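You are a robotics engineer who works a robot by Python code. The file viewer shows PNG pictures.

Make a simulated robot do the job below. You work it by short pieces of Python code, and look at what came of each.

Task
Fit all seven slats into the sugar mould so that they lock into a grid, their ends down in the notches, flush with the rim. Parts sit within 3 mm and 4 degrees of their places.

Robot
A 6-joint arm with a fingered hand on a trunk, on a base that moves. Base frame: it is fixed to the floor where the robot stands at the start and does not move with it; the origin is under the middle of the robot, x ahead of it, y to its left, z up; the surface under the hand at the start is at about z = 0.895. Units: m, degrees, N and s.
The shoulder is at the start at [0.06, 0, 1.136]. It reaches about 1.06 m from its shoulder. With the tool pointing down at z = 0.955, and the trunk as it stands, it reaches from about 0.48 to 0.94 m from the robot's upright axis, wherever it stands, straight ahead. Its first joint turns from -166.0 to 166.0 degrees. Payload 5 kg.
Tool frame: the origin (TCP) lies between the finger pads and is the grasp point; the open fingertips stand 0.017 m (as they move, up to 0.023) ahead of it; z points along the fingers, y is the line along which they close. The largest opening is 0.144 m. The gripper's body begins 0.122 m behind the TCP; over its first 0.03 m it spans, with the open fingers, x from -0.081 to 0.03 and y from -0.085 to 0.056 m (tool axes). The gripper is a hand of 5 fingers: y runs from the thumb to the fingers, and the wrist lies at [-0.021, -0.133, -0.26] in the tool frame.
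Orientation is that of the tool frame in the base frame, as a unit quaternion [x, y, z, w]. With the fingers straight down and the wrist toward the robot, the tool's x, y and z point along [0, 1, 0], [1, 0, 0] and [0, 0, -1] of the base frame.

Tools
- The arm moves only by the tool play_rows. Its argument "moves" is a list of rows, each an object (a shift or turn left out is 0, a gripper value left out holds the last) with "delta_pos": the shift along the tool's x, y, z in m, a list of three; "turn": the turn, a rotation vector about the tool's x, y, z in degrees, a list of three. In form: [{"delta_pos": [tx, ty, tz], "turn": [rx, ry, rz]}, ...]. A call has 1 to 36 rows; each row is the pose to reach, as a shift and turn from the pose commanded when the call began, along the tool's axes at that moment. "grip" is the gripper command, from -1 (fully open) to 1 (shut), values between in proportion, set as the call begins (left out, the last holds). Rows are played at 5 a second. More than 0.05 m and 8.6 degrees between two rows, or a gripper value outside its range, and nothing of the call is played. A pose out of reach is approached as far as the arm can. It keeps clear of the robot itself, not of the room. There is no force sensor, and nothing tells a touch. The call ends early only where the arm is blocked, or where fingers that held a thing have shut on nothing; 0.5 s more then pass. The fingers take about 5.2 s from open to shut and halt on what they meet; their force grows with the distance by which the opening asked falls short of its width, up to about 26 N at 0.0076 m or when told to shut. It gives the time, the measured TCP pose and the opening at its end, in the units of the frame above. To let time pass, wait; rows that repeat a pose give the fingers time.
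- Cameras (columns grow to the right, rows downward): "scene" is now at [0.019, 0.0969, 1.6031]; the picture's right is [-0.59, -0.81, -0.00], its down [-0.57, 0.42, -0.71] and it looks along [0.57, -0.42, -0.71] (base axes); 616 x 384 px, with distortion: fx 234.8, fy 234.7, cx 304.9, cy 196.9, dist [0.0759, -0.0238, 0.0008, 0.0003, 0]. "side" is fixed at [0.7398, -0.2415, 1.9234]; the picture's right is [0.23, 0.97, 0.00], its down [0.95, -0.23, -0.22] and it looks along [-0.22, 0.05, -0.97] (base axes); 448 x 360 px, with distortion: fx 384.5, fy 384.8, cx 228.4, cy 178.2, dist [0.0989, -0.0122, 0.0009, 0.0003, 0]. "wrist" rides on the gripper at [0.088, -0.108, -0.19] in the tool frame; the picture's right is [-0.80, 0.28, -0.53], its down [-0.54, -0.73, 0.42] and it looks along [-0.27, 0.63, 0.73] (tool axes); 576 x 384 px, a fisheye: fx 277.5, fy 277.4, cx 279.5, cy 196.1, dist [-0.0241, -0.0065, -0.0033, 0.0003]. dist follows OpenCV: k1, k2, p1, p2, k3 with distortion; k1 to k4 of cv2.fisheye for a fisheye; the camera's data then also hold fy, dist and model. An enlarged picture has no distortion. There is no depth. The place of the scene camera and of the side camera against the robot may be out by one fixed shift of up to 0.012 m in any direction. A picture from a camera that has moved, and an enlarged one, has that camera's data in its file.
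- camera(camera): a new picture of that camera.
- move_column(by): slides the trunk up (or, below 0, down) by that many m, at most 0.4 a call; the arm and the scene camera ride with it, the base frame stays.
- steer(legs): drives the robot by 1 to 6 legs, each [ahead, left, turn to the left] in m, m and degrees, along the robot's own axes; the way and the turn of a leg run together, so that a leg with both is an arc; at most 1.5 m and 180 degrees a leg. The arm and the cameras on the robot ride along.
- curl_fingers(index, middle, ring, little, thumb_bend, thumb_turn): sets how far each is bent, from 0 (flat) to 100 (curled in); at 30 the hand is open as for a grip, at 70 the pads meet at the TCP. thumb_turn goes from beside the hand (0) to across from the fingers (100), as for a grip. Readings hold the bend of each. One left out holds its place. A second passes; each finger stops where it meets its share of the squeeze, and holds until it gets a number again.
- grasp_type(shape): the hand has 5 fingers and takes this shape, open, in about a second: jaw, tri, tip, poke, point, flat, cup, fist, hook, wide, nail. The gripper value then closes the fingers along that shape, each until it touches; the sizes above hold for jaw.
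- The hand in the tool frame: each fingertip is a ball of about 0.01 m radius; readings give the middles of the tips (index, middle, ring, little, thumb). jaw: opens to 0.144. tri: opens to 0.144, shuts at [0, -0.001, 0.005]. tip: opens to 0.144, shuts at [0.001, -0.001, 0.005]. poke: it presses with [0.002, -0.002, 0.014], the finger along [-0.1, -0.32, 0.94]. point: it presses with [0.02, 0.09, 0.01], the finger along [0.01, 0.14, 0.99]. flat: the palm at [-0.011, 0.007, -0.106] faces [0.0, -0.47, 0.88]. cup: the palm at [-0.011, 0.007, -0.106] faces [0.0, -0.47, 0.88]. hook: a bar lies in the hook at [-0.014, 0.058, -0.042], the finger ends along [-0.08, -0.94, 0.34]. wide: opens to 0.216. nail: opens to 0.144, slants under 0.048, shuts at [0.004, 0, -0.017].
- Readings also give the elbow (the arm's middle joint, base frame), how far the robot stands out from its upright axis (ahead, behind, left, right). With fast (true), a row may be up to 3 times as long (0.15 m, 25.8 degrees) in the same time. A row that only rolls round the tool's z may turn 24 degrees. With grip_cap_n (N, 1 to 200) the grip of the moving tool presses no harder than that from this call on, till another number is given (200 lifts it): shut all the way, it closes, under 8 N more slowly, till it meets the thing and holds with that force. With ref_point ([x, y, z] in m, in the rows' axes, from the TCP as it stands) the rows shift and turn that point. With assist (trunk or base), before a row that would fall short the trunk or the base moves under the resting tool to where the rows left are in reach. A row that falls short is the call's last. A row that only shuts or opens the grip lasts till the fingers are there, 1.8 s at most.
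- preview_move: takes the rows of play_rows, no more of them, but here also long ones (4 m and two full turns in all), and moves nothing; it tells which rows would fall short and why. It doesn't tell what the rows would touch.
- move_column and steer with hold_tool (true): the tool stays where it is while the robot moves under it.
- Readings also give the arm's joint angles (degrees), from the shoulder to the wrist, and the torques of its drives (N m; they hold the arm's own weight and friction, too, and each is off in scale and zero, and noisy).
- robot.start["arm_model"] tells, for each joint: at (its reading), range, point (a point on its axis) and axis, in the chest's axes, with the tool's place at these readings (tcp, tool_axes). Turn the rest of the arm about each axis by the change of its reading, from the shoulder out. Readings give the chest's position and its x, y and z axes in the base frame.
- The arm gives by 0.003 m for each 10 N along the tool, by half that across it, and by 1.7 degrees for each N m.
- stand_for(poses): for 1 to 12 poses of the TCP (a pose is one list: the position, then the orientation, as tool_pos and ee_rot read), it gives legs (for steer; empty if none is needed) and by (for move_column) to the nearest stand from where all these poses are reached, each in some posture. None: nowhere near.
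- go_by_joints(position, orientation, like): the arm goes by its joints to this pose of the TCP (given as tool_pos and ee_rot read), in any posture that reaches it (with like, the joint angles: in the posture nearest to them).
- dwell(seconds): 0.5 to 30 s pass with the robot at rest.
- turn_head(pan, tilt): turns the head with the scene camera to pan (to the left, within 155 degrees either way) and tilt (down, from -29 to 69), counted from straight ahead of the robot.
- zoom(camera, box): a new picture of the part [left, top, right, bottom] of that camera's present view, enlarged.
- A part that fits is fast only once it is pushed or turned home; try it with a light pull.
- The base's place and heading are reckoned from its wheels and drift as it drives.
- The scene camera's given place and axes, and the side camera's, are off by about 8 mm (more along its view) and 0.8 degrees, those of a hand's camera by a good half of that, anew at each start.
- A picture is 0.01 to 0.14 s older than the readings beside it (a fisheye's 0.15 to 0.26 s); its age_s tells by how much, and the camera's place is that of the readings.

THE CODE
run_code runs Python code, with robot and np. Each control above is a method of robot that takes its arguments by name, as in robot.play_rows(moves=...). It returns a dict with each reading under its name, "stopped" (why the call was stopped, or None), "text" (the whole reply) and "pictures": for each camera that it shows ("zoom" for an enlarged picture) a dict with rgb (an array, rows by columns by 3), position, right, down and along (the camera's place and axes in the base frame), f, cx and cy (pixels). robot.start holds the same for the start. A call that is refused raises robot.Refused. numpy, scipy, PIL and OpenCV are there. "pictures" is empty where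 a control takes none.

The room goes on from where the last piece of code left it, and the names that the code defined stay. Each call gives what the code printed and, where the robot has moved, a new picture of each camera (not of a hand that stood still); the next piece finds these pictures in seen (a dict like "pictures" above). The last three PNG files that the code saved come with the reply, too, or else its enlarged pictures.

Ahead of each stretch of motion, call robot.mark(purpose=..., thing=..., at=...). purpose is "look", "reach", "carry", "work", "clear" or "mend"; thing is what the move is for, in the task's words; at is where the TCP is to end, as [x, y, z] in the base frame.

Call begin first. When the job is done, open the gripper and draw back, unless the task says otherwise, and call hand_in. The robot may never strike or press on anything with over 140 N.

Request:
begin()

```text
The code runs in /workdir/runs/start0.
time_s: 0.0
tool_pos: [0.373, -0.5136, 1.1737]
ee_rot: [0.707, 0.707, 0.001, -0.001]
grip_width: 0.1438
shape: jaw
bend: [30.0, 30.0, 30.0, 30.0, 30.0, 97.0]
fingertips: [[0.0087, 0.081, 0.0047], [-0.0161, 0.0817, 0.0059], [-0.039, 0.0826, -0.0004], [-0.0606, 0.0798, -0.0254], [0.0002, -0.0828, 0.0027]]
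joint angles: [71.3, 18.8, 0.0, 79.8, 12.1, 85.4, -104.9]
joint torques: [-0.41, -27.4, 0.72, -17.43, 2.02, 0.58, -0.25]
elbow: [0.1097, -0.1435, 1.4572]
trunk travel left (down, up): [-0.545, 0.045]
robot x, y, heading: [-0.0012, -0.0009, 0.1]
stands out: [0.481, 0.319, 0.319, 0.602]
chest position: [0.0002, -0.0012, 1.1351]
chest axes: [[1.0, 0.0, -0.0003], [0.0, 1.0, 0.0011], [0.0003, -0.0011, 1.0]]
head pan, tilt: [-36.0, 45.0]
at 0 s; pictures: scene, wrist, side
```

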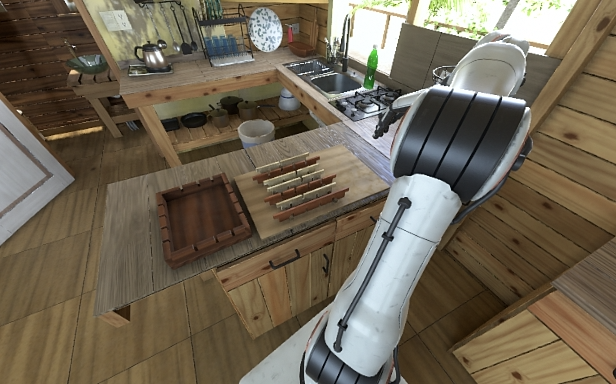

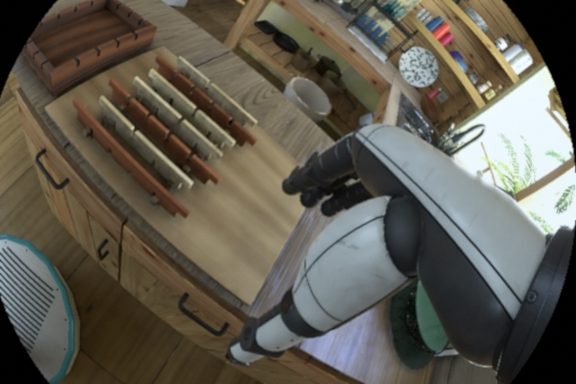

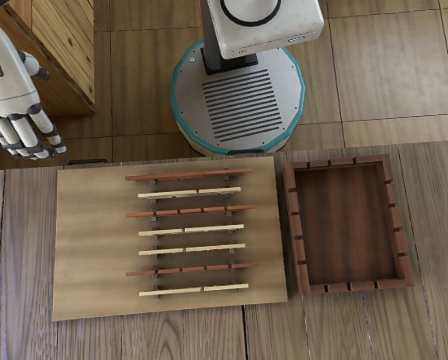

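```python
import numpy as np, json
from PIL import Image
print(robot.start.keys())
print(robot.start['arm_model'])
for k,v in robot.start['pictures'].items():
    print(k,{a:(b if a!='rgb' else b.shape) for a,b in v.items()})
z1=robot.zoom(camera='side',box=[110,150,280,310])
z2=robot.zoom(camera='side',box=[270,140,430,310])
z3=robot.zoom(camera='scene',box=[240,135,370,235])
for z in (z1,z2,z3):
    print(z['text']); print({a:(b if a!='rgb' else b.shape) for a,b in z['pictures']['zoom'].items()})
```

```text
dict_keys(['stopped', 'text', 'time_s', 'tool_pos', 'ee_rot', 'grip_width', 'shape', 'bend', 'fingertips', 'joint angles', 'joint torques', 'elbow', 'trunk travel left (down, up)', 'robot x, y, heading', 'stands out', 'chest position', 'chest axes', 'head pan, tilt', 'pictures', 'arm_model'])
{'at': [71.33, 18.84, 0.0, 79.79, 12.08, 85.38, -104.92], 'range': [[-164.0, 164.0], [-84.0, 118.0], [0.0, 0.0], [2.0, 147.0], [-164.0, 164.0], [-164.0, 164.0], [-172.0, 172.0]], 'point': [[0.0598, 0.001, -0.1714], [0.0597, 0.0012, 0.0003], [0.0707, -0.0311, 0.1007], [0.1081, -0.1418, 0.3226], [0.1515, -0.2703, 0.3417], [0.2398, -0.5316, 0.3001], [0.2819, -0.5317, 0.2442]], 'axis': [[0.0003, -0.0011, -1.0], [0.9474, 0.3201, -0.0001], [0.0, 0.0, 0.0], [0.9474, 0.3201, -0.0001], [0.3165, -0.9368, -0.1491], [0.9692, -0.2231, 0.1045], [0.602, -0.001, -0.7985]], 'slides': [False, False, False, False, False, False, False], 'tcp': [0.3732, -0.5106, 0.0399], 'tool_axes': [[0.0002, 1.0, -0.0011], [1.0, -0.0002, 0.0002], [0.0002, -0.0011, -1.0]]}
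scene {'position': array([0.019 , 0.0969, 1.6031]), 'right': array([-5.879e-01, -8.089e-01, -7.000e-04]), 'down': array([-0.572 ,  0.4163, -0.7068]), 'along': array([ 0.572 , -0.4151, -0.7075]), 'f': 234.8, 'cx': 304.9, 'cy': 196.9, 'fy': 234.7, 'dist': array([ 0.0759, -0.0238,  0.0008,  0.0003,  0.    ]), 'model': 'radial', 'age_s': 0.096, 'rgb': (384, 616, 3)}
wrist {'position': array([ 0.2634, -0.4263,  1.3641]), 'right': array([ 0.2849, -0.7967,  0.533 ]), 'down': array([-0.7261, -0.5424, -0.4226]), 'along': array([ 0.6258, -0.2666, -0.733 ]), 'f': 277.5, 'cx': 279.5, 'cy': 196.1, 'fy': 277.4, 'dist': array([-0.0241, -0.0065, -0.0033,  0.0003]), 'model': 'fisheye', 'age_s': 0.187, 'rgb': (384, 576, 3)}
side {'position': array([ 0.7398, -0.2415,  1.9234]), 'right': array([0.2348, 0.972 , 0.    ]), 'down': array([ 0.9477, -0.2289, -0.2224]), 'along': array([-0.2162,  0.0522, -0.975 ]), 'f': 384.5, 'cx': 228.4, 'cy': 178.2, 'fy': 384.8, 'dist': array([ 0.0989, -0.0122,  0.0009,  0.0003,  0.    ]), 'model': 'radial', 'age_s': 0.11, 'rgb': (360, 448, 3)}
2.27 times; it has an f, cx and cy of its own
{'position': array([ 0.7398, -0.2415,  1.9234]), 'right': array([0.2348, 0.972 , 0.    ]), 'down': array([ 0.9477, -0.2289, -0.2224]), 'along': array([-0.2162,  0.0522, -0.975 ]), 'f': 871.4, 'cx': 298.5, 'cy': 63.7, 'age_s': 0.11, 'rgb': (358, 448, 3)}
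2.13 times; it has an f, cx and cy of its own
{'position': array([ 0.7398, -0.2415,  1.9234]), 'right': array([0.2348, 0.972 , 0.    ]), 'down': array([ 0.9477, -0.2289, -0.2224]), 'along': array([-0.2162,  0.0522, -0.975 ]), 'f': 819.9, 'cx': -29.3, 'cy': 81.2, 'age_s': 0.11, 'rgb': (358, 448, 3)}
3.86 times; it has an f, cx and cy of its own
{'position': array([0.019 , 0.0969, 1.6031]), 'right': array([-5.879e-01, -8.089e-01, -7.000e-04]), 'down': array([-0.572 ,  0.4163, -0.7068]), 'along': array([ 0.572 , -0.4151, -0.7075]), 'f': 907.2, 'cx': 307.6, 'cy': 238.0, 'age_s': 0.096, 'rgb': (385, 616, 3)}
at 0 s; pictures: 002_zoom.png, 003_zoom.png, 004_zoom.png
```

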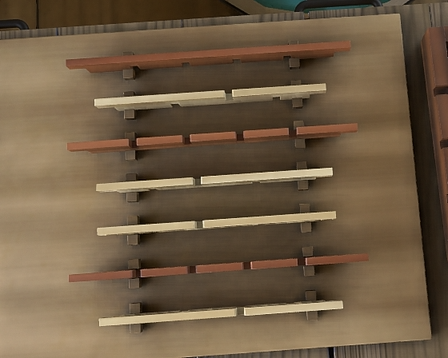

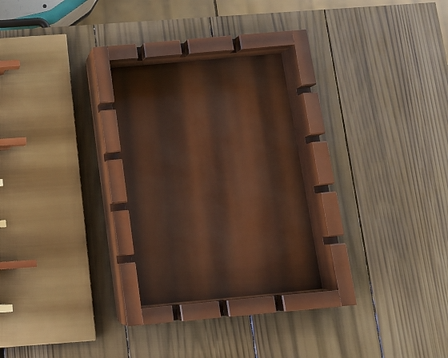

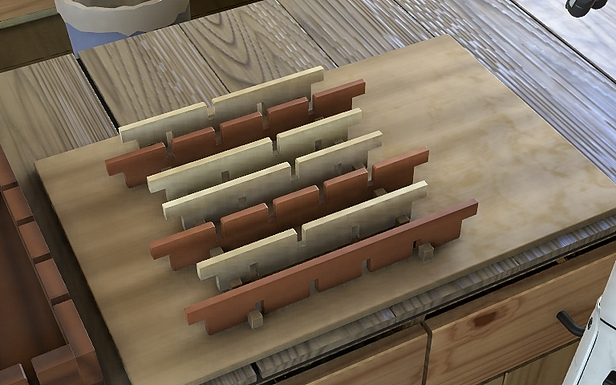

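```python
import cv2
def save(img,name,scale=1):
    im=Image.fromarray(np.asarray(img).astype(np.uint8))
    if scale!=1: im=im.resize((int(im.width*scale),int(im.height*scale)),Image.LANCZOS)
    im.save(name)
def zm(cam,box):
    z=robot.zoom(camera=cam,box=box)
    return z['pictures']['zoom']
A=zm('scene',[250,145,353,225]); 
B=zm('scene',[148,165,258,275]);
C=zm('side',[118,160,268,305])
save(A['rgb'],'a.png',2);save(B['rgb'],'b.png',2);save(C['rgb'],'c.png',2.5)
print(A['f'],B['f'],C['f'])
```

```text
1132.1 829.1 961.0
at 0 s; pictures: a.png, b.png, c.png
```

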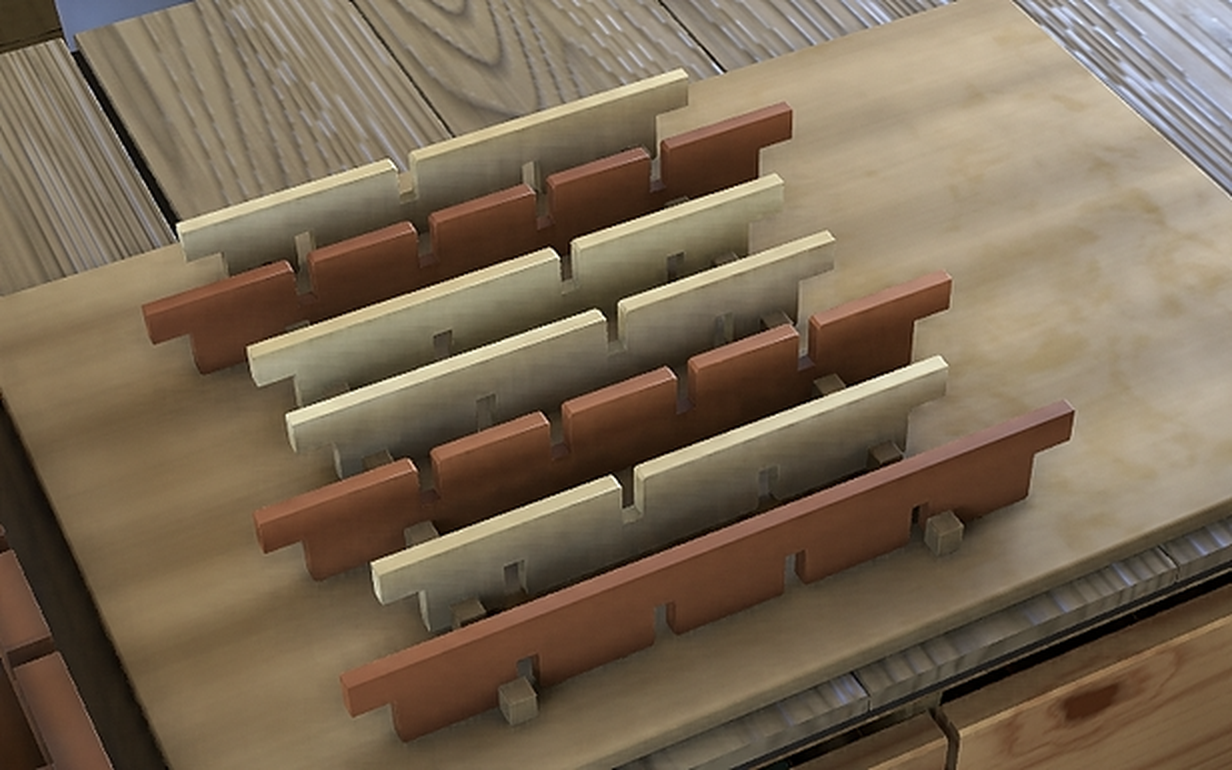

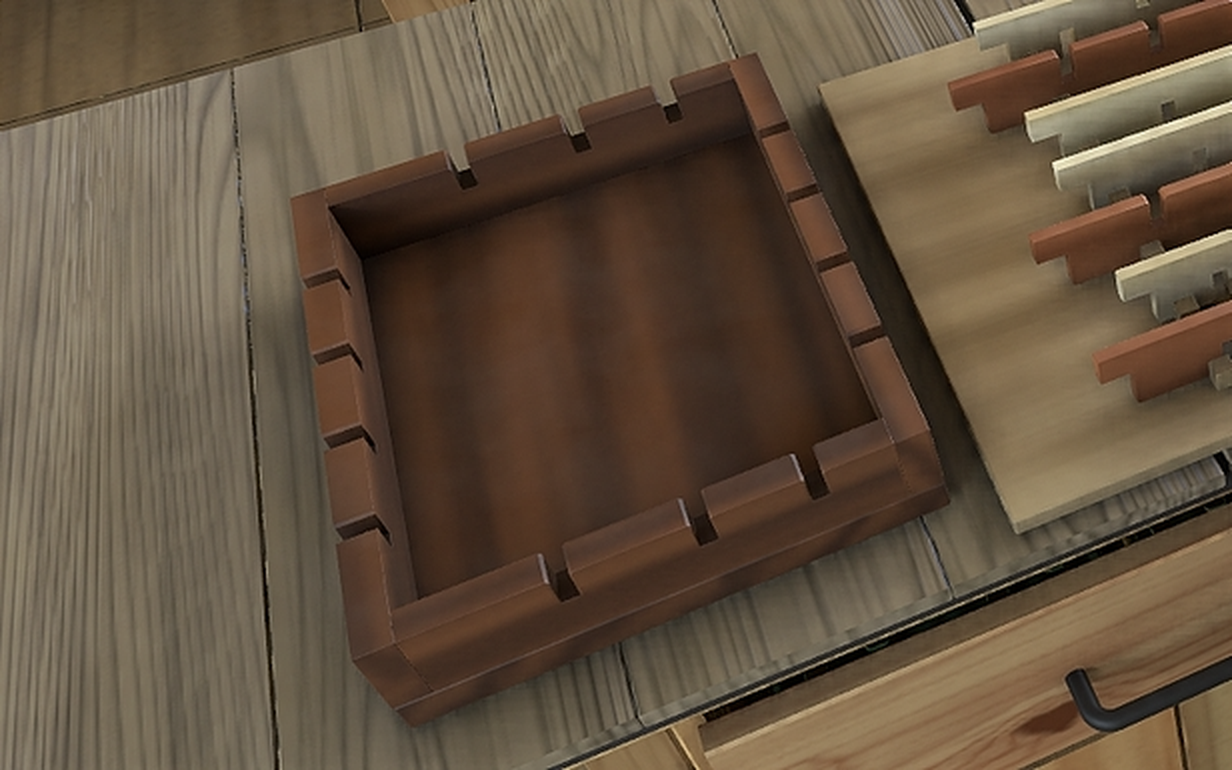

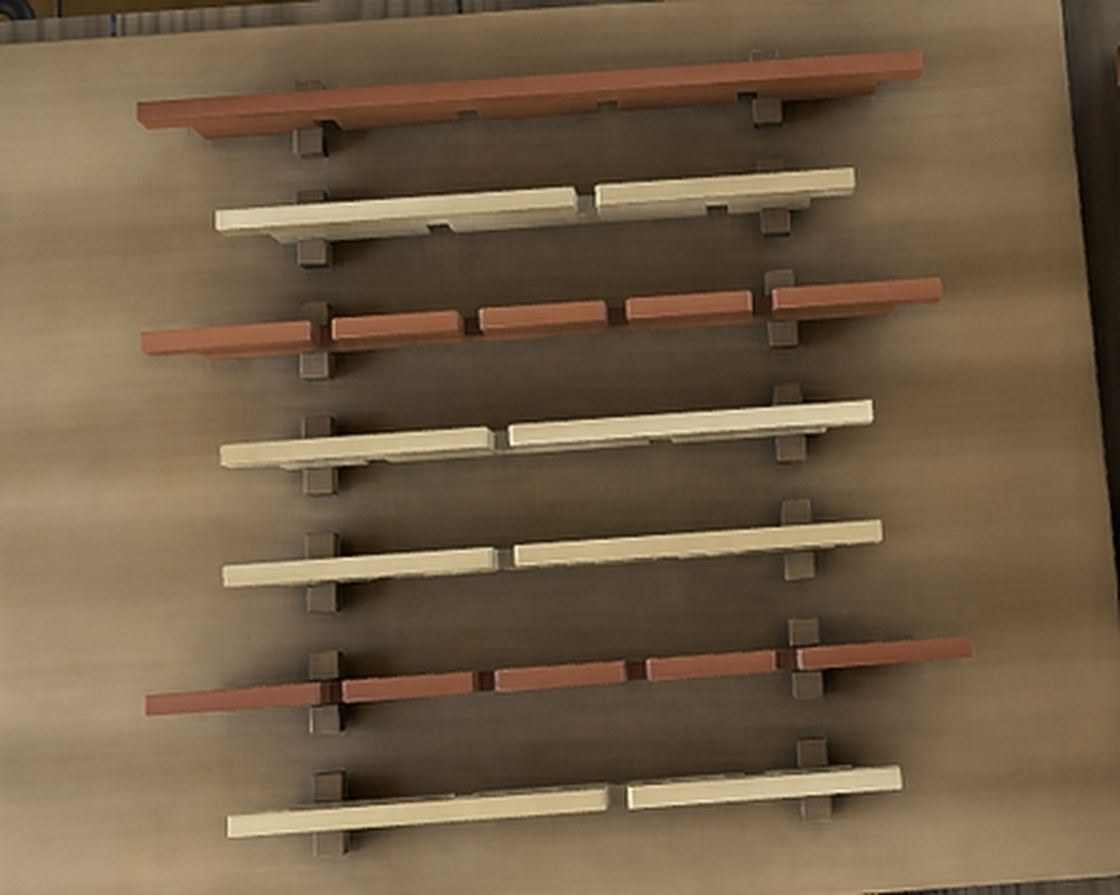

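```python
from scipy.spatial.transform import Rotation as Rot
from scipy.optimize import least_squares
def camR(p):
    R=np.array([p['right'],p['down'],p['along']],float)
    u,s,vt=np.linalg.svd(R); return u@vt
def ray(p,u,v):
    d=np.array([(u-p['cx'])/p['f'],(v-p['cy'])/p['f'],1.0])
    d=camR(p).T@d
    return np.array(p['position'],float),d/np.linalg.norm(d)
def onz(p,u,v,z):
    o,d=ray(p,u,v); return o+d*(z-o[2])/d[2]
def tri(rays):
    M=np.zeros((3,3));b=np.zeros(3)
    for o,d in rays:
        P=np.eye(3)-np.outer(d,d); M+=P;b+=P@o
    X=np.linalg.solve(M,b)
    return X,[np.linalg.norm(np.cross(X-o,d)) for o,d in rays]
np.set_printoptions(precision=4,suppress=True,linewidth=160)
# slat top ends (centre), scene A (x2) vs side C (x2.5)
pa=[((344,681),(921,62)),((1069,405),(138,113)),((375,567),(854,178)),((944,360),(216,220)),((257,515),(941,289)),((948,275),(141,342)),
((290,416),(873,410)),((830,236),(221,455)),((250,351),(881,530)),((780,178),(223,576)),((146,309),(971,647)),((788,106),(146,706)),((180,228),(901,777)),((685,73),(228,827))]
for a,c in pa:
    X,e=tri([ray(A,a[0]/2,a[1]/2),ray(C,c[0]/2.5,c[1]/2.5)]); print(X,np.round(e,4))
D=zm('side',[275,145,420,300])
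save(D['rgb'],'a.png',3)
W=zm('wrist',[60,40,270,230]); save(W['rgb'],'b.png',2)
W2=zm('wrist',[15,0,170,105]); save(W2['rgb'],'c.png',2)
print({a:(b if a!='rgb' else b.shape) for a,b in W.items()})
```

```text
[ 0.5209 -0.129   0.9695] [0.0004 0.0004]
[ 0.4689 -0.4423  0.9758] [0.0003 0.0003]
[ 0.5618 -0.1673  0.9712] [0.0003 0.0003]
[ 0.5197 -0.4195  0.9759] [0.0005 0.0005]
[ 0.6137 -0.1445  0.9706] [0.0004 0.0004]
[ 0.5609 -0.4576  0.9757] [0.0003 0.0003]
[ 0.6544 -0.1827  0.9721] [0.0003 0.0003]
[ 0.6124 -0.4345  0.9752] [0.001 0.001]
[ 0.7007 -0.1904  0.9707] [0.0003 0.0003]
[ 0.6583 -0.4424  0.9756] [0.0008 0.0008]
[ 0.7521 -0.1675  0.97  ] [0.0001 0.0001]
[ 0.6996 -0.48    0.9761] [0.0009 0.0009]
[ 0.7929 -0.2057  0.9706] [0.0003 0.0003]
[ 0.7509 -0.4576  0.9754] [0.0011 0.0011]
{'position': array([ 0.2634, -0.4263,  1.3641]), 'right': array([ 0.2849, -0.7967,  0.533 ]), 'down': array([-0.7261, -0.5424, -0.4226]), 'along': array([ 0.6258, -0.2666, -0.733 ]), 'f': 461.3, 'cx': 591.8, 'cy': 460.8, 'age_s': 0.187, 'rgb': (576, 576, 3)}
at 0 s; pictures: a.png, b.png, c.png
```

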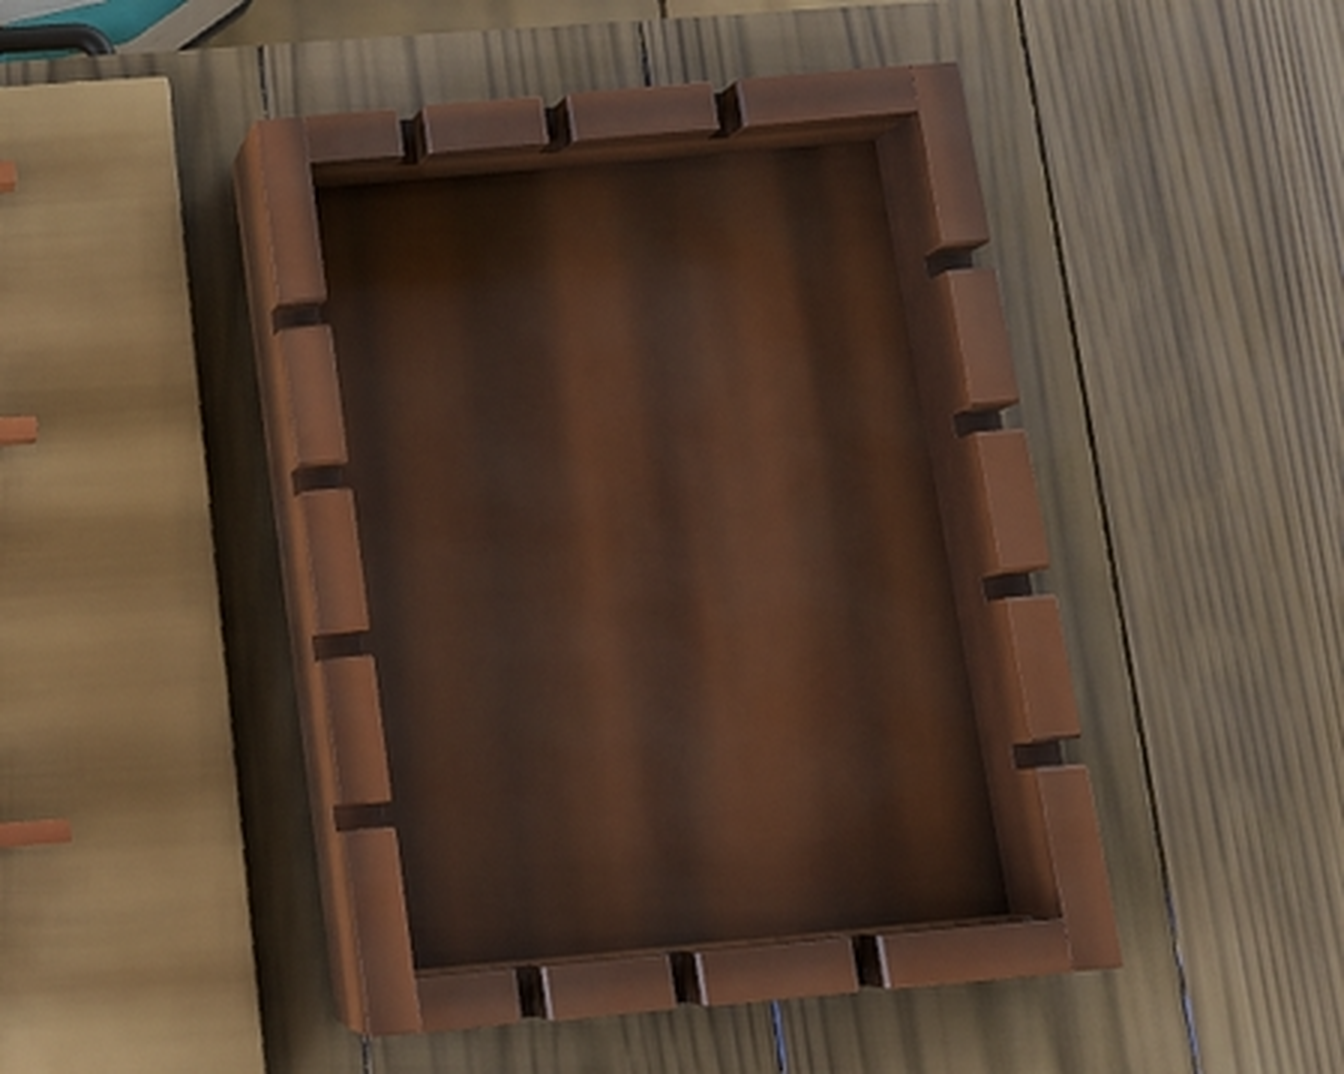

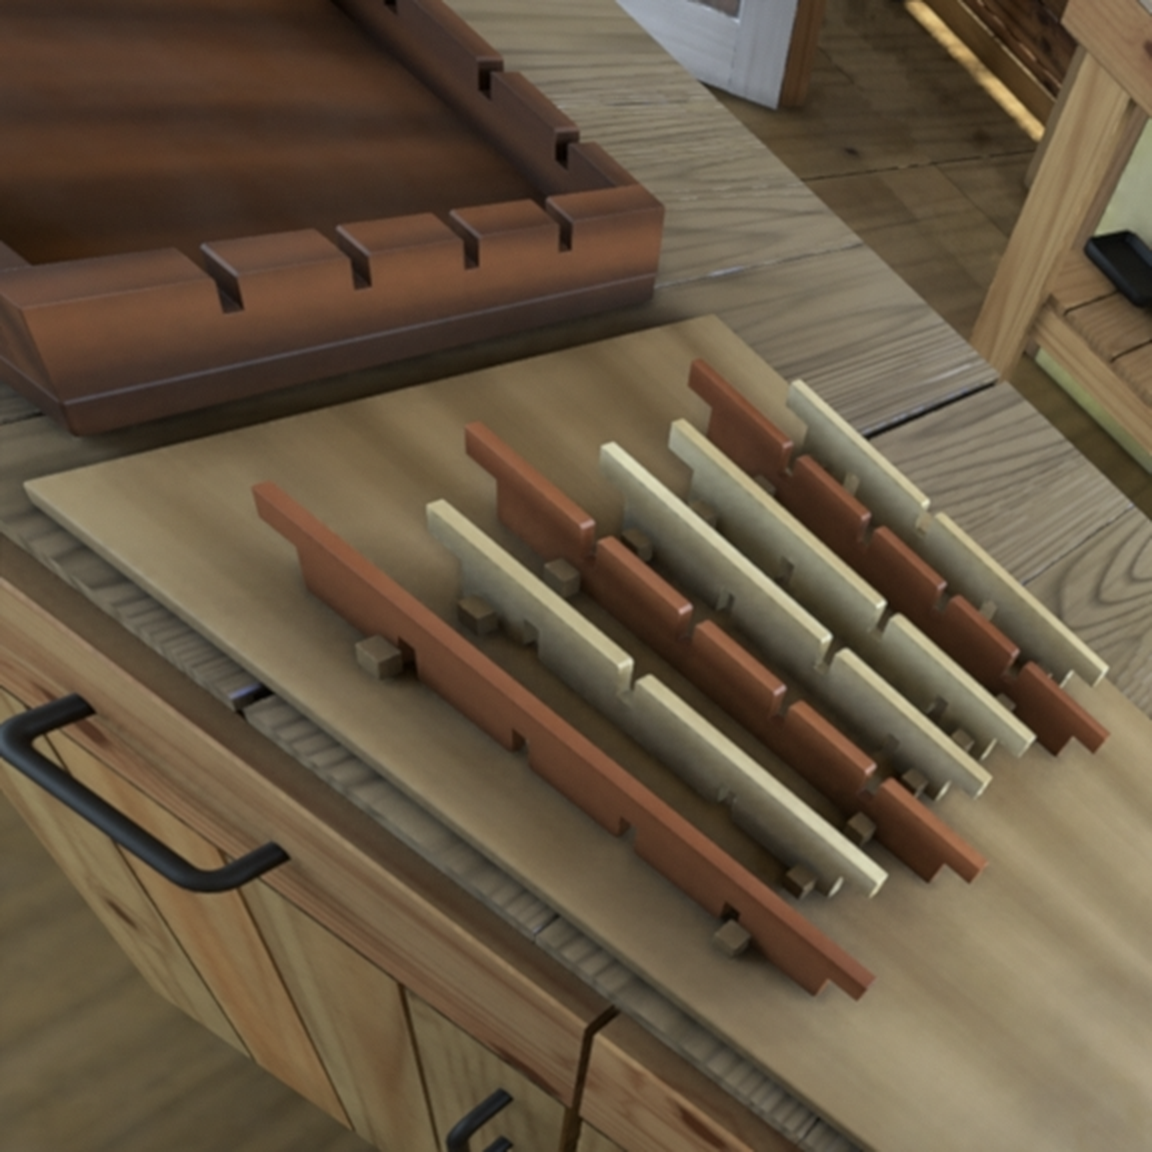

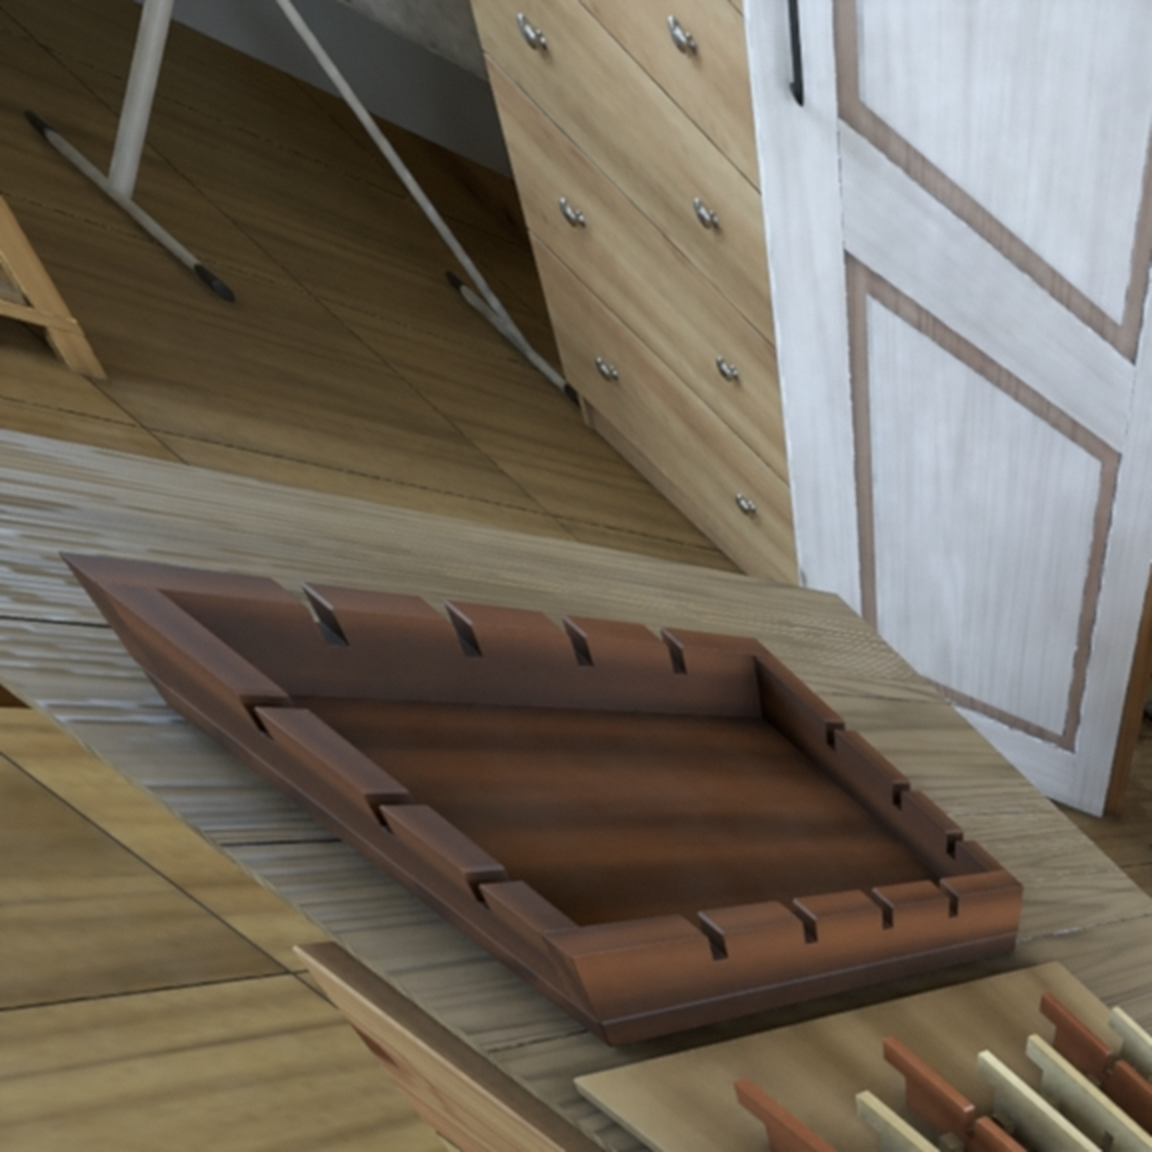

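```python
P=dict(mx=0.69,my=0.09,myaw=-0.14,mz=0.97,L=0.318,W=0.255,tw=0.018,nw=0.0105,nd=0.018,mh=0.055,md=0.04,
 v0=-0.073,v1=-0.019,v2=0.043,u0=-0.087,u1=-0.029,u2=0.029,u3=0.087,
 t=0.009,H=0.04,th=0.018,Ll=0.318,Ls=0.255,tl=0.02,sw=0.0105,sdu=0.02,sdd=0.02,rz=0.97)
cent=[(0.495,-0.2856),(0.5408,-0.2934),(0.5873,-0.301),(0.6334,-0.3086),(0.6795,-0.3164),(0.7258,-0.3238),(0.7719,-0.3316)]
kind=['LD','S','LU','S','S','LU','S']
for i,c in enumerate(cent):
    P[f's{i}x'],P[f's{i}y']=c; P[f's{i}a']=np.radians(90-9.5)+(np.pi if i in(1,6) else 0)
for c in ('scene','side','wrist'):
    for k in range(6): P[f'{c}{k}']=0.0
def Rz(a): c,s=np.cos(a),np.sin(a); return np.array([[c,-s,0],[s,c,0],[0,0,1.]])
def campose(P,p):
    c=p['cam']
    if '_R' not in p: p['_R']=camR(p)
    R=p['_R']; o=np.array(p['position'],float)
    e=np.array([P[f'{c}{k}'] for k in range(6)])
    v=p.get('view')
    if v is not None and f'{v}_0' in P: e=e+np.array([P[f'{v}_{k}'] for k in range(6)])
    return cv2.Rodrigues(e[3:])[0]@R, o+R.T@e[:3]
def proj(P,p,X):
    R,o=campose(P,p); Y=(np.atleast_2d(X)-o)@R.T
    return np.c_[p['f']*Y[:,0]/Y[:,2]+p['cx'],p['f']*Y[:,1]/Y[:,2]+p['cy']]
def mpose(P): return Rz(P['myaw']),np.array([P['mx'],P['my'],P['mz']])
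def spose(P,i): return Rz(P[f's{i}a']),np.array([P[f's{i}x'],P[f's{i}y'],P['rz']])
for p,c in ((A,'scene'),(B,'scene'),(C,'side'),(D,'side'),(W,'wrist'),(W2,'wrist')): p['cam']=c
def mo(su,sv,z=0): return lambda P:(lambda R,o:R@np.array([su*P['L']/2,sv*P['W']/2,-z*P['mh']])+o)(*mpose(P))
def mi(su,sv,z=0): return lambda P:(lambda R,o:R@np.array([su*(P['L']/2-P['tw']),sv*(P['W']/2-P['tw']),-z*P['md']])+o)(*mpose(P))
def se(i,s):
    s=s*(-1 if i in(1,6) else 1)
    return lambda P:(lambda R,o:R@np.array([s*(P['Ls'] if kind[i]=='S' else P['Ll'])/2,0,0])+o)(*spose(P,i))
obs=[]
for f,uv in [(mo(-1,-1),(258,122)),(mo(-1,1),(957,63)),(mo(1,1),(1123,966)),(mo(1,-1),(367,1035)),(mi(-1,-1),(311,164)),(mi(-1,1),(918,112)),(mi(1,1),(1063,918)),(mi(1,-1),(413,976)),(mi(-1,1,1),(876,141))]: obs.append((D,f,np.array(uv)/3))
for f,uv in [(mo(-1,1),(353,657)),(mo(-1,-1),(931,428)),(mo(1,-1),(755,53)),(mo(1,1),(290,198)),(mi(-1,1),(392,609)),(mi(-1,-1),(884,417)),(mi(1,-1),(737,78)),(mi(1,1),(329,207)),(mo(-1,1,1),(414,727)),(mo(-1,-1,1),(949,501)),(mi(1,1,1),(364,260))]: obs.append((B,f,np.array(uv)/2))
for f,uv in [(mo(-1,1),(60,552)),(mo(-1,-1),(574,957)),(mo(1,-1),(1023,886)),(mo(1,1),(755,639)),(mo(-1,-1,1),(613,1046)),(mo(1,-1,1),(1015,954)),(mi(1,1,1),(762,717))]: obs.append((W2,f,np.array(uv)/2))
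for f,uv in [(mo(-1,-1),(21,308)),(mo(1,-1),(664,208)),(mo(-1,-1,1),(77,436)),(mo(1,-1,1),(652,299))]: obs.append((W,f,np.array(uv)/2))
pw=[(263,485),(868,980),(436,503),(882,877),(474,425),(983,865),(609,446),(987,778),(678,423),(1031,738),(697,361),(1106,735),(796,382),(1106,668)]
for k,(a,c) in enumerate(pa):
    f=se(k//2,1 if k%2==0 else -1)
    obs+= [(A,f,np.array(a)/2),(C,f,np.array(c)/2.5),(W,f,np.array(pw[k])/2)]
camprior={}
for c,(st,sr) in dict(scene=(0.008,0.012),side=(0.008,0.012),wrist=(0.003,0.006)).items():
    for k in range(6): camprior[f'{c}{k}']=(0,st if k<3 else sr)
def solve(P,free,resfun,prior={},**kw):
    x0=np.array([P[k] for k in free])
    def f(x):
        Q=dict(P);Q.update(zip(free,x))
        return np.r_[resfun(Q),[(Q[k]-m)/s for k,(m,s) in prior.items() if k in free]]
    r=least_squares(f,x0,x_scale=0.001,diff_step=None,**kw)
    Q=dict(P);Q.update(zip(free,r.x))
    try: sd=np.sqrt(np.diag(np.linalg.pinv(r.jac.T@r.jac)))
    except Exception: sd=np.zeros(len(free))
    return Q,r,dict(zip(free,sd))
free=['mx','my','myaw','mz','L','W','tw','mh','md','Ll','Ls','rz']+[f's{i}{k}' for i in range(7) for k in 'xya']+list(camprior)
P,r,sd=solve(P,free,lambda Q:np.concatenate([(proj(Q,p,f(Q))[0]-uv+0.5)/0.7 for p,f,uv in obs]),camprior)
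print(np.sqrt(np.mean(r.fun**2)),np.abs(r.fun).max())
for k in free: print(k,round(P[k],4),round(sd[k],4),end=' | ')
```

```text
0.6471761885259233 2.3614681594548466
mx 0.7113 0.0051 | my 0.0727 0.0051 | myaw -0.1483 0.0046 | mz 0.9638 0.0053 | L 0.3226 0.0029 | W 0.2601 0.0024 | tw 0.0175 0.0003 | mh 0.062 0.0007 | md 0.0428 0.0009 | Ll 0.3216 0.0029 | Ls 0.2589 0.0024 | rz 0.9554 0.0053 | s0x 0.5019 0.0034 | s0y -0.2806 0.003 | s0a 1.4029 0.0049 | s1x 0.5488 0.0037 | s1y -0.2888 0.0031 | s1a 4.5447 0.0051 | s2x 0.5956 0.004 | s2y -0.2967 0.0032 | s2a 1.4008 0.005 | s3x 0.6426 0.0043 | s3y -0.3046 0.0032 | s3a 1.4022 0.0052 | s4x 0.689 0.0046 | s4y -0.3125 0.0033 | s4a 1.4037 0.0053 | s5x 0.7358 0.005 | s5y -0.3201 0.0035 | s5a 1.4038 0.0051 | s6x 0.7825 0.0053 | s6y -0.3282 0.0036 | s6a 4.5474 0.0053 | scene0 -0.0047 0.0041 | scene1 0.0016 0.0038 | scene2 0.001 0.0049 | scene3 0.0097 0.0019 | scene4 0.0039 0.0035 | scene5 -0.014 0.0033 | side0 0.0028 0.0044 | side1 0.0042 0.0049 | side2 0.005 0.0056 | side3 0.0064 0.0039 | side4 -0.0054 0.0032 | side5 0.0024 0.0045 | wrist0 0.001 0.0027 | wrist1 0.0006 0.0028 | wrist2 -0.0011 0.0028 | wrist3 -0.005 0.0028 | wrist4 -0.0006 0.0024 | wrist5 0.0003 0.0035 |
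at 0 s; pictures: none, as the robot has not moved
```

```python
from scipy.ndimage import map_coordinates, gaussian_filter
def mould_geo(P):
    L,Wd,tw,nw,nd,mh,md=[P[k] for k in('L','W','tw','nw','nd','mh','md')]
    E=[];Bx=[]
    for ax,half,oth,ns in ((0,L/2,Wd/2,[P[f'u{k}'] for k in range(4)]),(1,Wd/2,L/2,[P[f'v{k}'] for k in range(3)])):
        for s in(-1,1):
            pt=(lambda a,b,z:(a,s*b,z)) if ax==0 else (lambda a,b,z:(s*b,a,z))
            for b,h in((oth,half),(oth-tw,half-tw)):
                br=[-h]+[x for n in ns for x in(n-nw/2-0.002,n+nw/2+0.002)]+[h]
                for k in range(0,len(br),2): E.append((pt(br[k],b,0),pt(br[k+1],b,0)))
                for n in ns:
                    for q in(-1,1): E.append((pt(n+q*nw/2,b,-0.002),pt(n+q*nw/2,b,-nd)))
                    E.append((pt(n-nw/2,b,-nd),pt(n+nw/2,b,-nd)))
            E.append((pt(-half,oth,-mh),pt(half,oth,-mh)))
            if ax==0:
                for q in(-1,1): E.append((pt(q*half,oth,0),pt(q*half,oth,-mh)))
            br=[-half]+[x for n in ns for x in(n-nw/2,n+nw/2)]+[half]
            for k in range(0,len(br),2): Bx.append((pt(br[k],oth-tw,-nd),pt(br[k+1],oth,0)))
            Bx.append((pt(-half,oth-tw,-mh),pt(half,oth,-nd)))
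    Bx.append(((-L/2,-Wd/2,-mh),(L/2,Wd/2,-md)))
    return np.array(E),np.sort(np.array(Bx),axis=1)
def slat_geo(P,i):
    k=kind[i];t,H,th,tl,sw=[P[q] for q in('t','H','th','tl','sw')]
    h=(P['Ls'] if k=='S' else P['Ll'])/2
    us=[P[f'u{q}'] for q in range(4)]
    up,dn={'LU':(us,[]),'LD':([],us),'S':([P['v1']],[P['v0'],P['v2']])}[k]
    E=[];Bx=[]
    for y in(-t/2,t/2):
        br=[-h]+[x for n in up for x in(n-sw/2-0.002,n+sw/2+0.002)]+[h]
        for q in range(0,len(br),2): E.append(((br[q],y,0),(br[q+1],y,0)))
        br=[-h+tl+0.003]+[x for n in dn for x in(n-sw/2-0.002,n+sw/2+0.002)]+[h-tl-0.003]
        for q in range(0,len(br),2): E.append(((br[q],y,-H),(br[q+1],y,-H)))
        for s in(-1,1):
            E+=[((s*h,y,0),(s*h,y,-th)),((s*h,y,-th),(s*(h-tl),y,-th)),((s*(h-tl),y,-th),(s*(h-tl),y,-H+0.003))]
            for n in up:E.append(((n+s*sw/2,y,-0.002),(n+s*sw/2,y,-P['sdu'])))
            for n in dn:E.append(((n+s*sw/2,y,-H+0.002),(n+s*sw/2,y,-H+P['sdd'])))
        for n in up:E.append(((n-sw/2,y,-P['sdu']),(n+sw/2,y,-P['sdu'])))
        for n in dn:E.append(((n-sw/2,y,-H+P['sdd']),(n+sw/2,y,-H+P['sdd'])))
    for s in(-1,1):
        E+=[((s*h,-t/2,0),(s*h,t/2,0)),((s*h,-t/2,-th),(s*h,t/2,-th))]
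        Bx.append(((s*h,-t/2,-th),(s*(h-tl),t/2,0)))
    al=sorted(up+dn);br=[-h+tl]+[x for n in al for x in(n-sw/2,n+sw/2)]+[h-tl]
    for q in range(0,len(br),2):Bx.append(((br[q],-t/2,-H),(br[q+1],t/2,0)))
    for n in up:Bx.append(((n-sw/2,-t/2,-H),(n+sw/2,t/2,-P['sdu'])))
    for n in dn:Bx.append(((n-sw/2,-t/2,-H+P['sdd']),(n+sw/2,t/2,0)))
    return np.array(E),np.sort(np.array(Bx),axis=1)
# object keys: 'm', 's3' (in rack), 'f3:tag' (free 6-dof pose)
def opose(P,o):
    if o=='m': return mpose(P)
    if o[0]=='s': return spose(P,int(o[1]))
    return Rz(P[o+'a'])@Rot.from_rotvec([P[o+'r'],P[o+'p'],0]).as_matrix(),np.array([P[o+'x'],P[o+'y'],P[o+'z']])
def ogeo(P,o): return mould_geo(P) if o[0]=='m' else slat_geo(P,int(o[1]))
def wedges(P,o):
    R,t=opose(P,o);return ogeo(P,o)[0]@R.T+t
def visible(P,objs,X,cam):
    vis=np.ones(len(X),bool)
    for o in objs:
        R,t=opose(P,o);Bx=ogeo(P,o)[1]
        x=(X-t)@R;c=(cam-t)@R;d=c-x;d[np.abs(d)<1e-9]=1e-9
        lo=Bx[:,0]+0.0001;hi=Bx[:,1]-0.0001
        t0=(lo[None]-x[:,None])/d[:,None];t1=(hi[None]-x[:,None])/d[:,None]
        tn=np.minimum(t0,t1).max(2);tf=np.maximum(t0,t1).min(2)
        vis&=~((tn<tf)&(tf>0)).any(1)
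    return vis
def find_edges(P,p,rng_mm=1.5,step=0.005,thr=3.0,only=None):
    if '_g' not in p: p['_g']=gaussian_filter(np.asarray(p['rgb'],float),(0.7,0.7,0))
    G=p['_g'];Hh,Ww=G.shape[:2];R,c=campose(P,p);out=[]
    for o in (only or p['objs']):
        E=wedges(P,o);ei=[];tt=[]
        for k,(a,b) in enumerate(E):
            l=np.linalg.norm(b-a);n=max(1,int(round((l-0.004)/(step if l>0.025 else 0.003))))
            for s in (np.arange(n)+0.5)/n: ei.append(k);tt.append((0.002+s*(l-0.004))/l)
        ei=np.array(ei);tt=np.array(tt)
        X=E[ei,0]*(1-tt[:,None])+E[ei,1]*tt[:,None]
        dep=(X-c)@R[2]
        uv=proj(P,p,X);dd=proj(P,p,E[ei,1])-proj(P,p,E[ei,0]);ll=np.linalg.norm(dd,axis=1)
        ok=(dep>0.05)&(uv[:,0]>8)&(uv[:,0]<Ww-9)&(uv[:,1]>8)&(uv[:,1]<Hh-9)&(ll>7)
        if ok.sum()==0: continue
        ok[ok]=visible(P,p['objs'],X[ok],c)
        if 'mask' in p: ok[ok]=p['mask'][uv[ok,1].astype(int),uv[ok,0].astype(int)]==0
        if ok.sum()==0: continue
        ei,tt,uv,dd,ll,dep=ei[ok],tt[ok],uv[ok],dd[ok],ll[ok],dep[ok]
        T=dd/ll[:,None];N=np.c_[-T[:,1],T[:,0]]
        rp=max(2.0,rng_mm*1e-3*p['f']/np.median(dep));s=np.arange(-rp-1,rp+1.01,0.5)
        pts=uv[:,None,None,:]+s[None,:,None,None]*N[:,None,None,:]+np.array([-2,-1,0,1,2.])[None,None,:,None]*T[:,None,None,:]
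        pr=np.stack([map_coordinates(G[...,ch],[pts[...,1],pts[...,0]],order=1,mode='nearest').mean(2) for ch in range(3)],-1)
        g=np.linalg.norm(pr[:,2:]-pr[:,:-2],axis=2)/np.sqrt(3);sg=s[1:-1]
        k=g.argmax(1);ok=(k>0)&(k<len(sg)-1)&(g.max(1)>thr);k=np.clip(k,1,len(sg)-2);ar=np.arange(len(k))
        a,b,cc=g[ar,k-1],g[ar,k],g[ar,k+1];off=sg[k]+0.5*0.5*(a-cc)/(a-2*b+cc-1e-9)
        q=uv+off[:,None]*N
        if ok.sum(): out.append(dict(p=p,o=o,ei=ei[ok],tt=tt[ok],q=q[ok],N=N[ok],w=np.minimum(1,b[ok]/8)))
    return out
def eres(P,M):
    ca={};r=[]
    for m in M:
        if m['o'] not in ca: ca[m['o']]=wedges(P,m['o'])
        E=ca[m['o']];tt=m['tt'][:,None];X=E[m['ei'],0]*(1-tt)+E[m['ei'],1]*tt
        d=((proj(P,m['p'],X)-m['q'])*m['N']).sum(1)
        m['d']=d
        sc=m.get('sc',0.7)
        r.append(np.sign(d)*np.sqrt(np.log1p((d/sc)**2))*m['w']*0.5)
    return np.concatenate(r)
def draw(P,p,M=None,scale=2,objs=None):
    im=cv2.resize(np.ascontiguousarray(p['rgb']).astype(np.uint8),None,fx=scale,fy=scale,interpolation=cv2.INTER_CUBIC)
    R,c=campose(P,p)
    for o in (objs or p['objs']):
        E=wedges(P,o)
        X=np.concatenate([a+(b-a)*np.linspace(0,1,max(3,int(np.linalg.norm(b-a)/0.0012)))[:,None] for a,b in E])
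        X=X[((X-c)@R[2]>0.03)];X=X[visible(P,objs or p['objs'],X,c)]
        if len(X)==0: continue
        uv=np.round((proj(P,p,X)+0.5)*scale-0.5).astype(int)
        ok=(uv[:,0]>=0)&(uv[:,0]<im.shape[1])&(uv[:,1]>=0)&(uv[:,1]<im.shape[0])
        im[uv[ok,1],uv[ok,0]]=(0,255,0) if o[0]=='m' else (0,120,255)
    for m in (M or []):
        if m['p'] is p:
            for q in m['q']: cv2.circle(im,tuple(int(round(x)) for x in (q+0.5)*scale-0.5),1,(255,255,0),-1)
    return im
def rawproj(P,cam,X,ref):
    p=dict(ref);p['cam']=cam;p.pop('_R',None)
    R,o=campose(P,p);Y=(np.atleast_2d(X)-o)@R.T
    K=np.array([[p['f'],0,p['cx']],[0,p['fy'],p['cy']],[0,0,1]])
    if p['model']=='fisheye':
        r=np.hypot(Y[:,0],Y[:,1]);th=np.arctan2(r,Y[:,2]);d=p['dist']
        td=th*(1+d[0]*th**2+d[1]*th**4+d[2]*th**6+d[3]*th**8)
        return np.c_[p['f']*td*Y[:,0]/r+p['cx'],p['fy']*td*Y[:,1]/r+p['cy']]
    return cv2.projectPoints(Y,np.zeros(3),np.zeros(3),K,np.array(p['dist'],float))[0][:,0]
state=['m']+[f's{i}' for i in range(7)]
def shot(cam,box,view):
    p=dict(zm(cam,[int(round(b)) for b in box]));p['cam']=cam;p['view']=view;p['objs']=list(state);return p
V0=[]
for box in ([120,163,195,223],[187,163,262,223],[120,205,195,265],[187,205,262,265],[120,245,195,305],[187,245,262,305],[278,150,353,210],[335,148,410,208],[280,195,355,255],[342,195,417,255],[285,240,360,300],[345,238,420,298]): V0.append(shot('side',box,'side'))
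for box in ([250,147,353,211],[250,163,353,227],[148,168,251,232],[155,207,258,271]): V0.append(shot('scene',box,'sc0'))
for box in ([20,20,100,100],[80,0,160,80],[65,60,155,150],[130,50,220,140],[110,125,210,225],[175,95,265,185]): V0.append(shot('wrist',box,'w0'))
geo=['L','W','tw','mh','nw','nd','v0','v1','v2','u0','u1','u2','u3','t','H','th','Ll','Ls','tl','sw','sdu','sdd']
pos=['mx','my','myaw','mz','rz']+[f's{i}{k}' for i in range(7) for k in 'xya']
P.update(H=0.042,sdu=0.021,sdd=0.021,v0=-0.074,v2=0.044,u0=-0.0885,u1=-0.0295,u2=0.0295,u3=0.0885)
import time;t0=time.time()
for rng in (2.5,1.5,1.0):
    M=[m for p in V0 for m in find_edges(P,p,rng)]
    for m in M:m['sc']=rng*0.7
    P,r,sd=solve(P,geo+pos+list(camprior),lambda Q:eres(Q,M),camprior,max_nfev=12)
    eres(P,M);d=np.concatenate([m['d'] for m in M]);print(rng,len(d),np.median(np.abs(d)),time.time()-t0)
for k in geo+pos+list(camprior): print(k,round(P[k],4),round(sd[k],4),end=' | ')
save(draw(P,V0[13]),'a.png');save(draw(P,V0[15]),'b.png');save(draw(P,V0[18]),'c.png')
```

```text
2.5 8963 0.20032678333707332 4.52995753288269
1.5 9041 0.18032929576927006 8.649563074111938
1.0 8840 0.16885819109023675 12.806853294372559
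L 0.3248 0.0029 | W 0.2612 0.0023 | tw 0.0177 0.0002 | mh 0.0618 0.0006 | nw 0.009 0.0001 | nd 0.0175 0.0002 | v0 -0.0733 0.0006 | v1 -0.0198 0.0002 | v2 0.0436 0.0004 | u0 -0.0891 0.0008 | u1 -0.0297 0.0003 | u2 0.0297 0.0003 | u3 0.0892 0.0008 | t 0.0079 0.0001 | H 0.0433 0.0004 | th 0.0171 0.0002 | Ll 0.323 0.0028 | Ls 0.2598 0.0023 | tl 0.0179 0.0002 | sw 0.0091 0.0001 | sdu 0.0223 0.0002 | sdd 0.0222 0.0003 | mx 0.7118 0.0049 | my 0.0737 0.0049 | myaw -0.1483 0.0045 | mz 0.9641 0.005 | rz 0.9561 0.0051 | s0x 0.5012 0.0033 | s0y -0.2806 0.0029 | s0a 1.4032 0.0045 | s1x 0.5481 0.0035 | s1y -0.2885 0.0029 | s1a 4.5451 0.0045 | s2x 0.595 0.0038 | s2y -0.2965 0.003 | s2a 1.4034 0.0045 | s3x 0.6419 0.0041 | s3y -0.3044 0.0031 | s3a 1.4031 0.0045 | s4x 0.6887 0.0044 | s4y -0.3123 0.0032 | s4a 1.4033 0.0045 | s5x 0.7356 0.0047 | s5y -0.3202 0.0033 | s5a 1.403 0.0045 | s6x 0.7825 0.0051 | s6y -0.3282 0.0035 | s6a 4.5445 0.0045 | scene0 -0.0039 0.0039 | scene1 0.0016 0.0034 | scene2 -0.0005 0.0048 | scene3 0.0093 0.0005 | scene4 0.0045 0.0032 | scene5 -0.0154 0.0032 | side0 0.0002 0.0038 | side1 0.0012 0.0039 | side2 0.0027 0.0055 | side3 0.0084 0.0008 | side4 -0.008 0.0013 | side5 0.0017 0.0044 | wrist0 0.0007 0.0027 | wrist1 0.0002 0.0028 | wrist2 -0.0003 0.0027 | wrist3 -0.0052 0.0024 | wrist4 0.0008 0.0019 | wrist5 -0.0004 0.0033 |
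at 0 s; pictures: a.png, b.png, c.png
```

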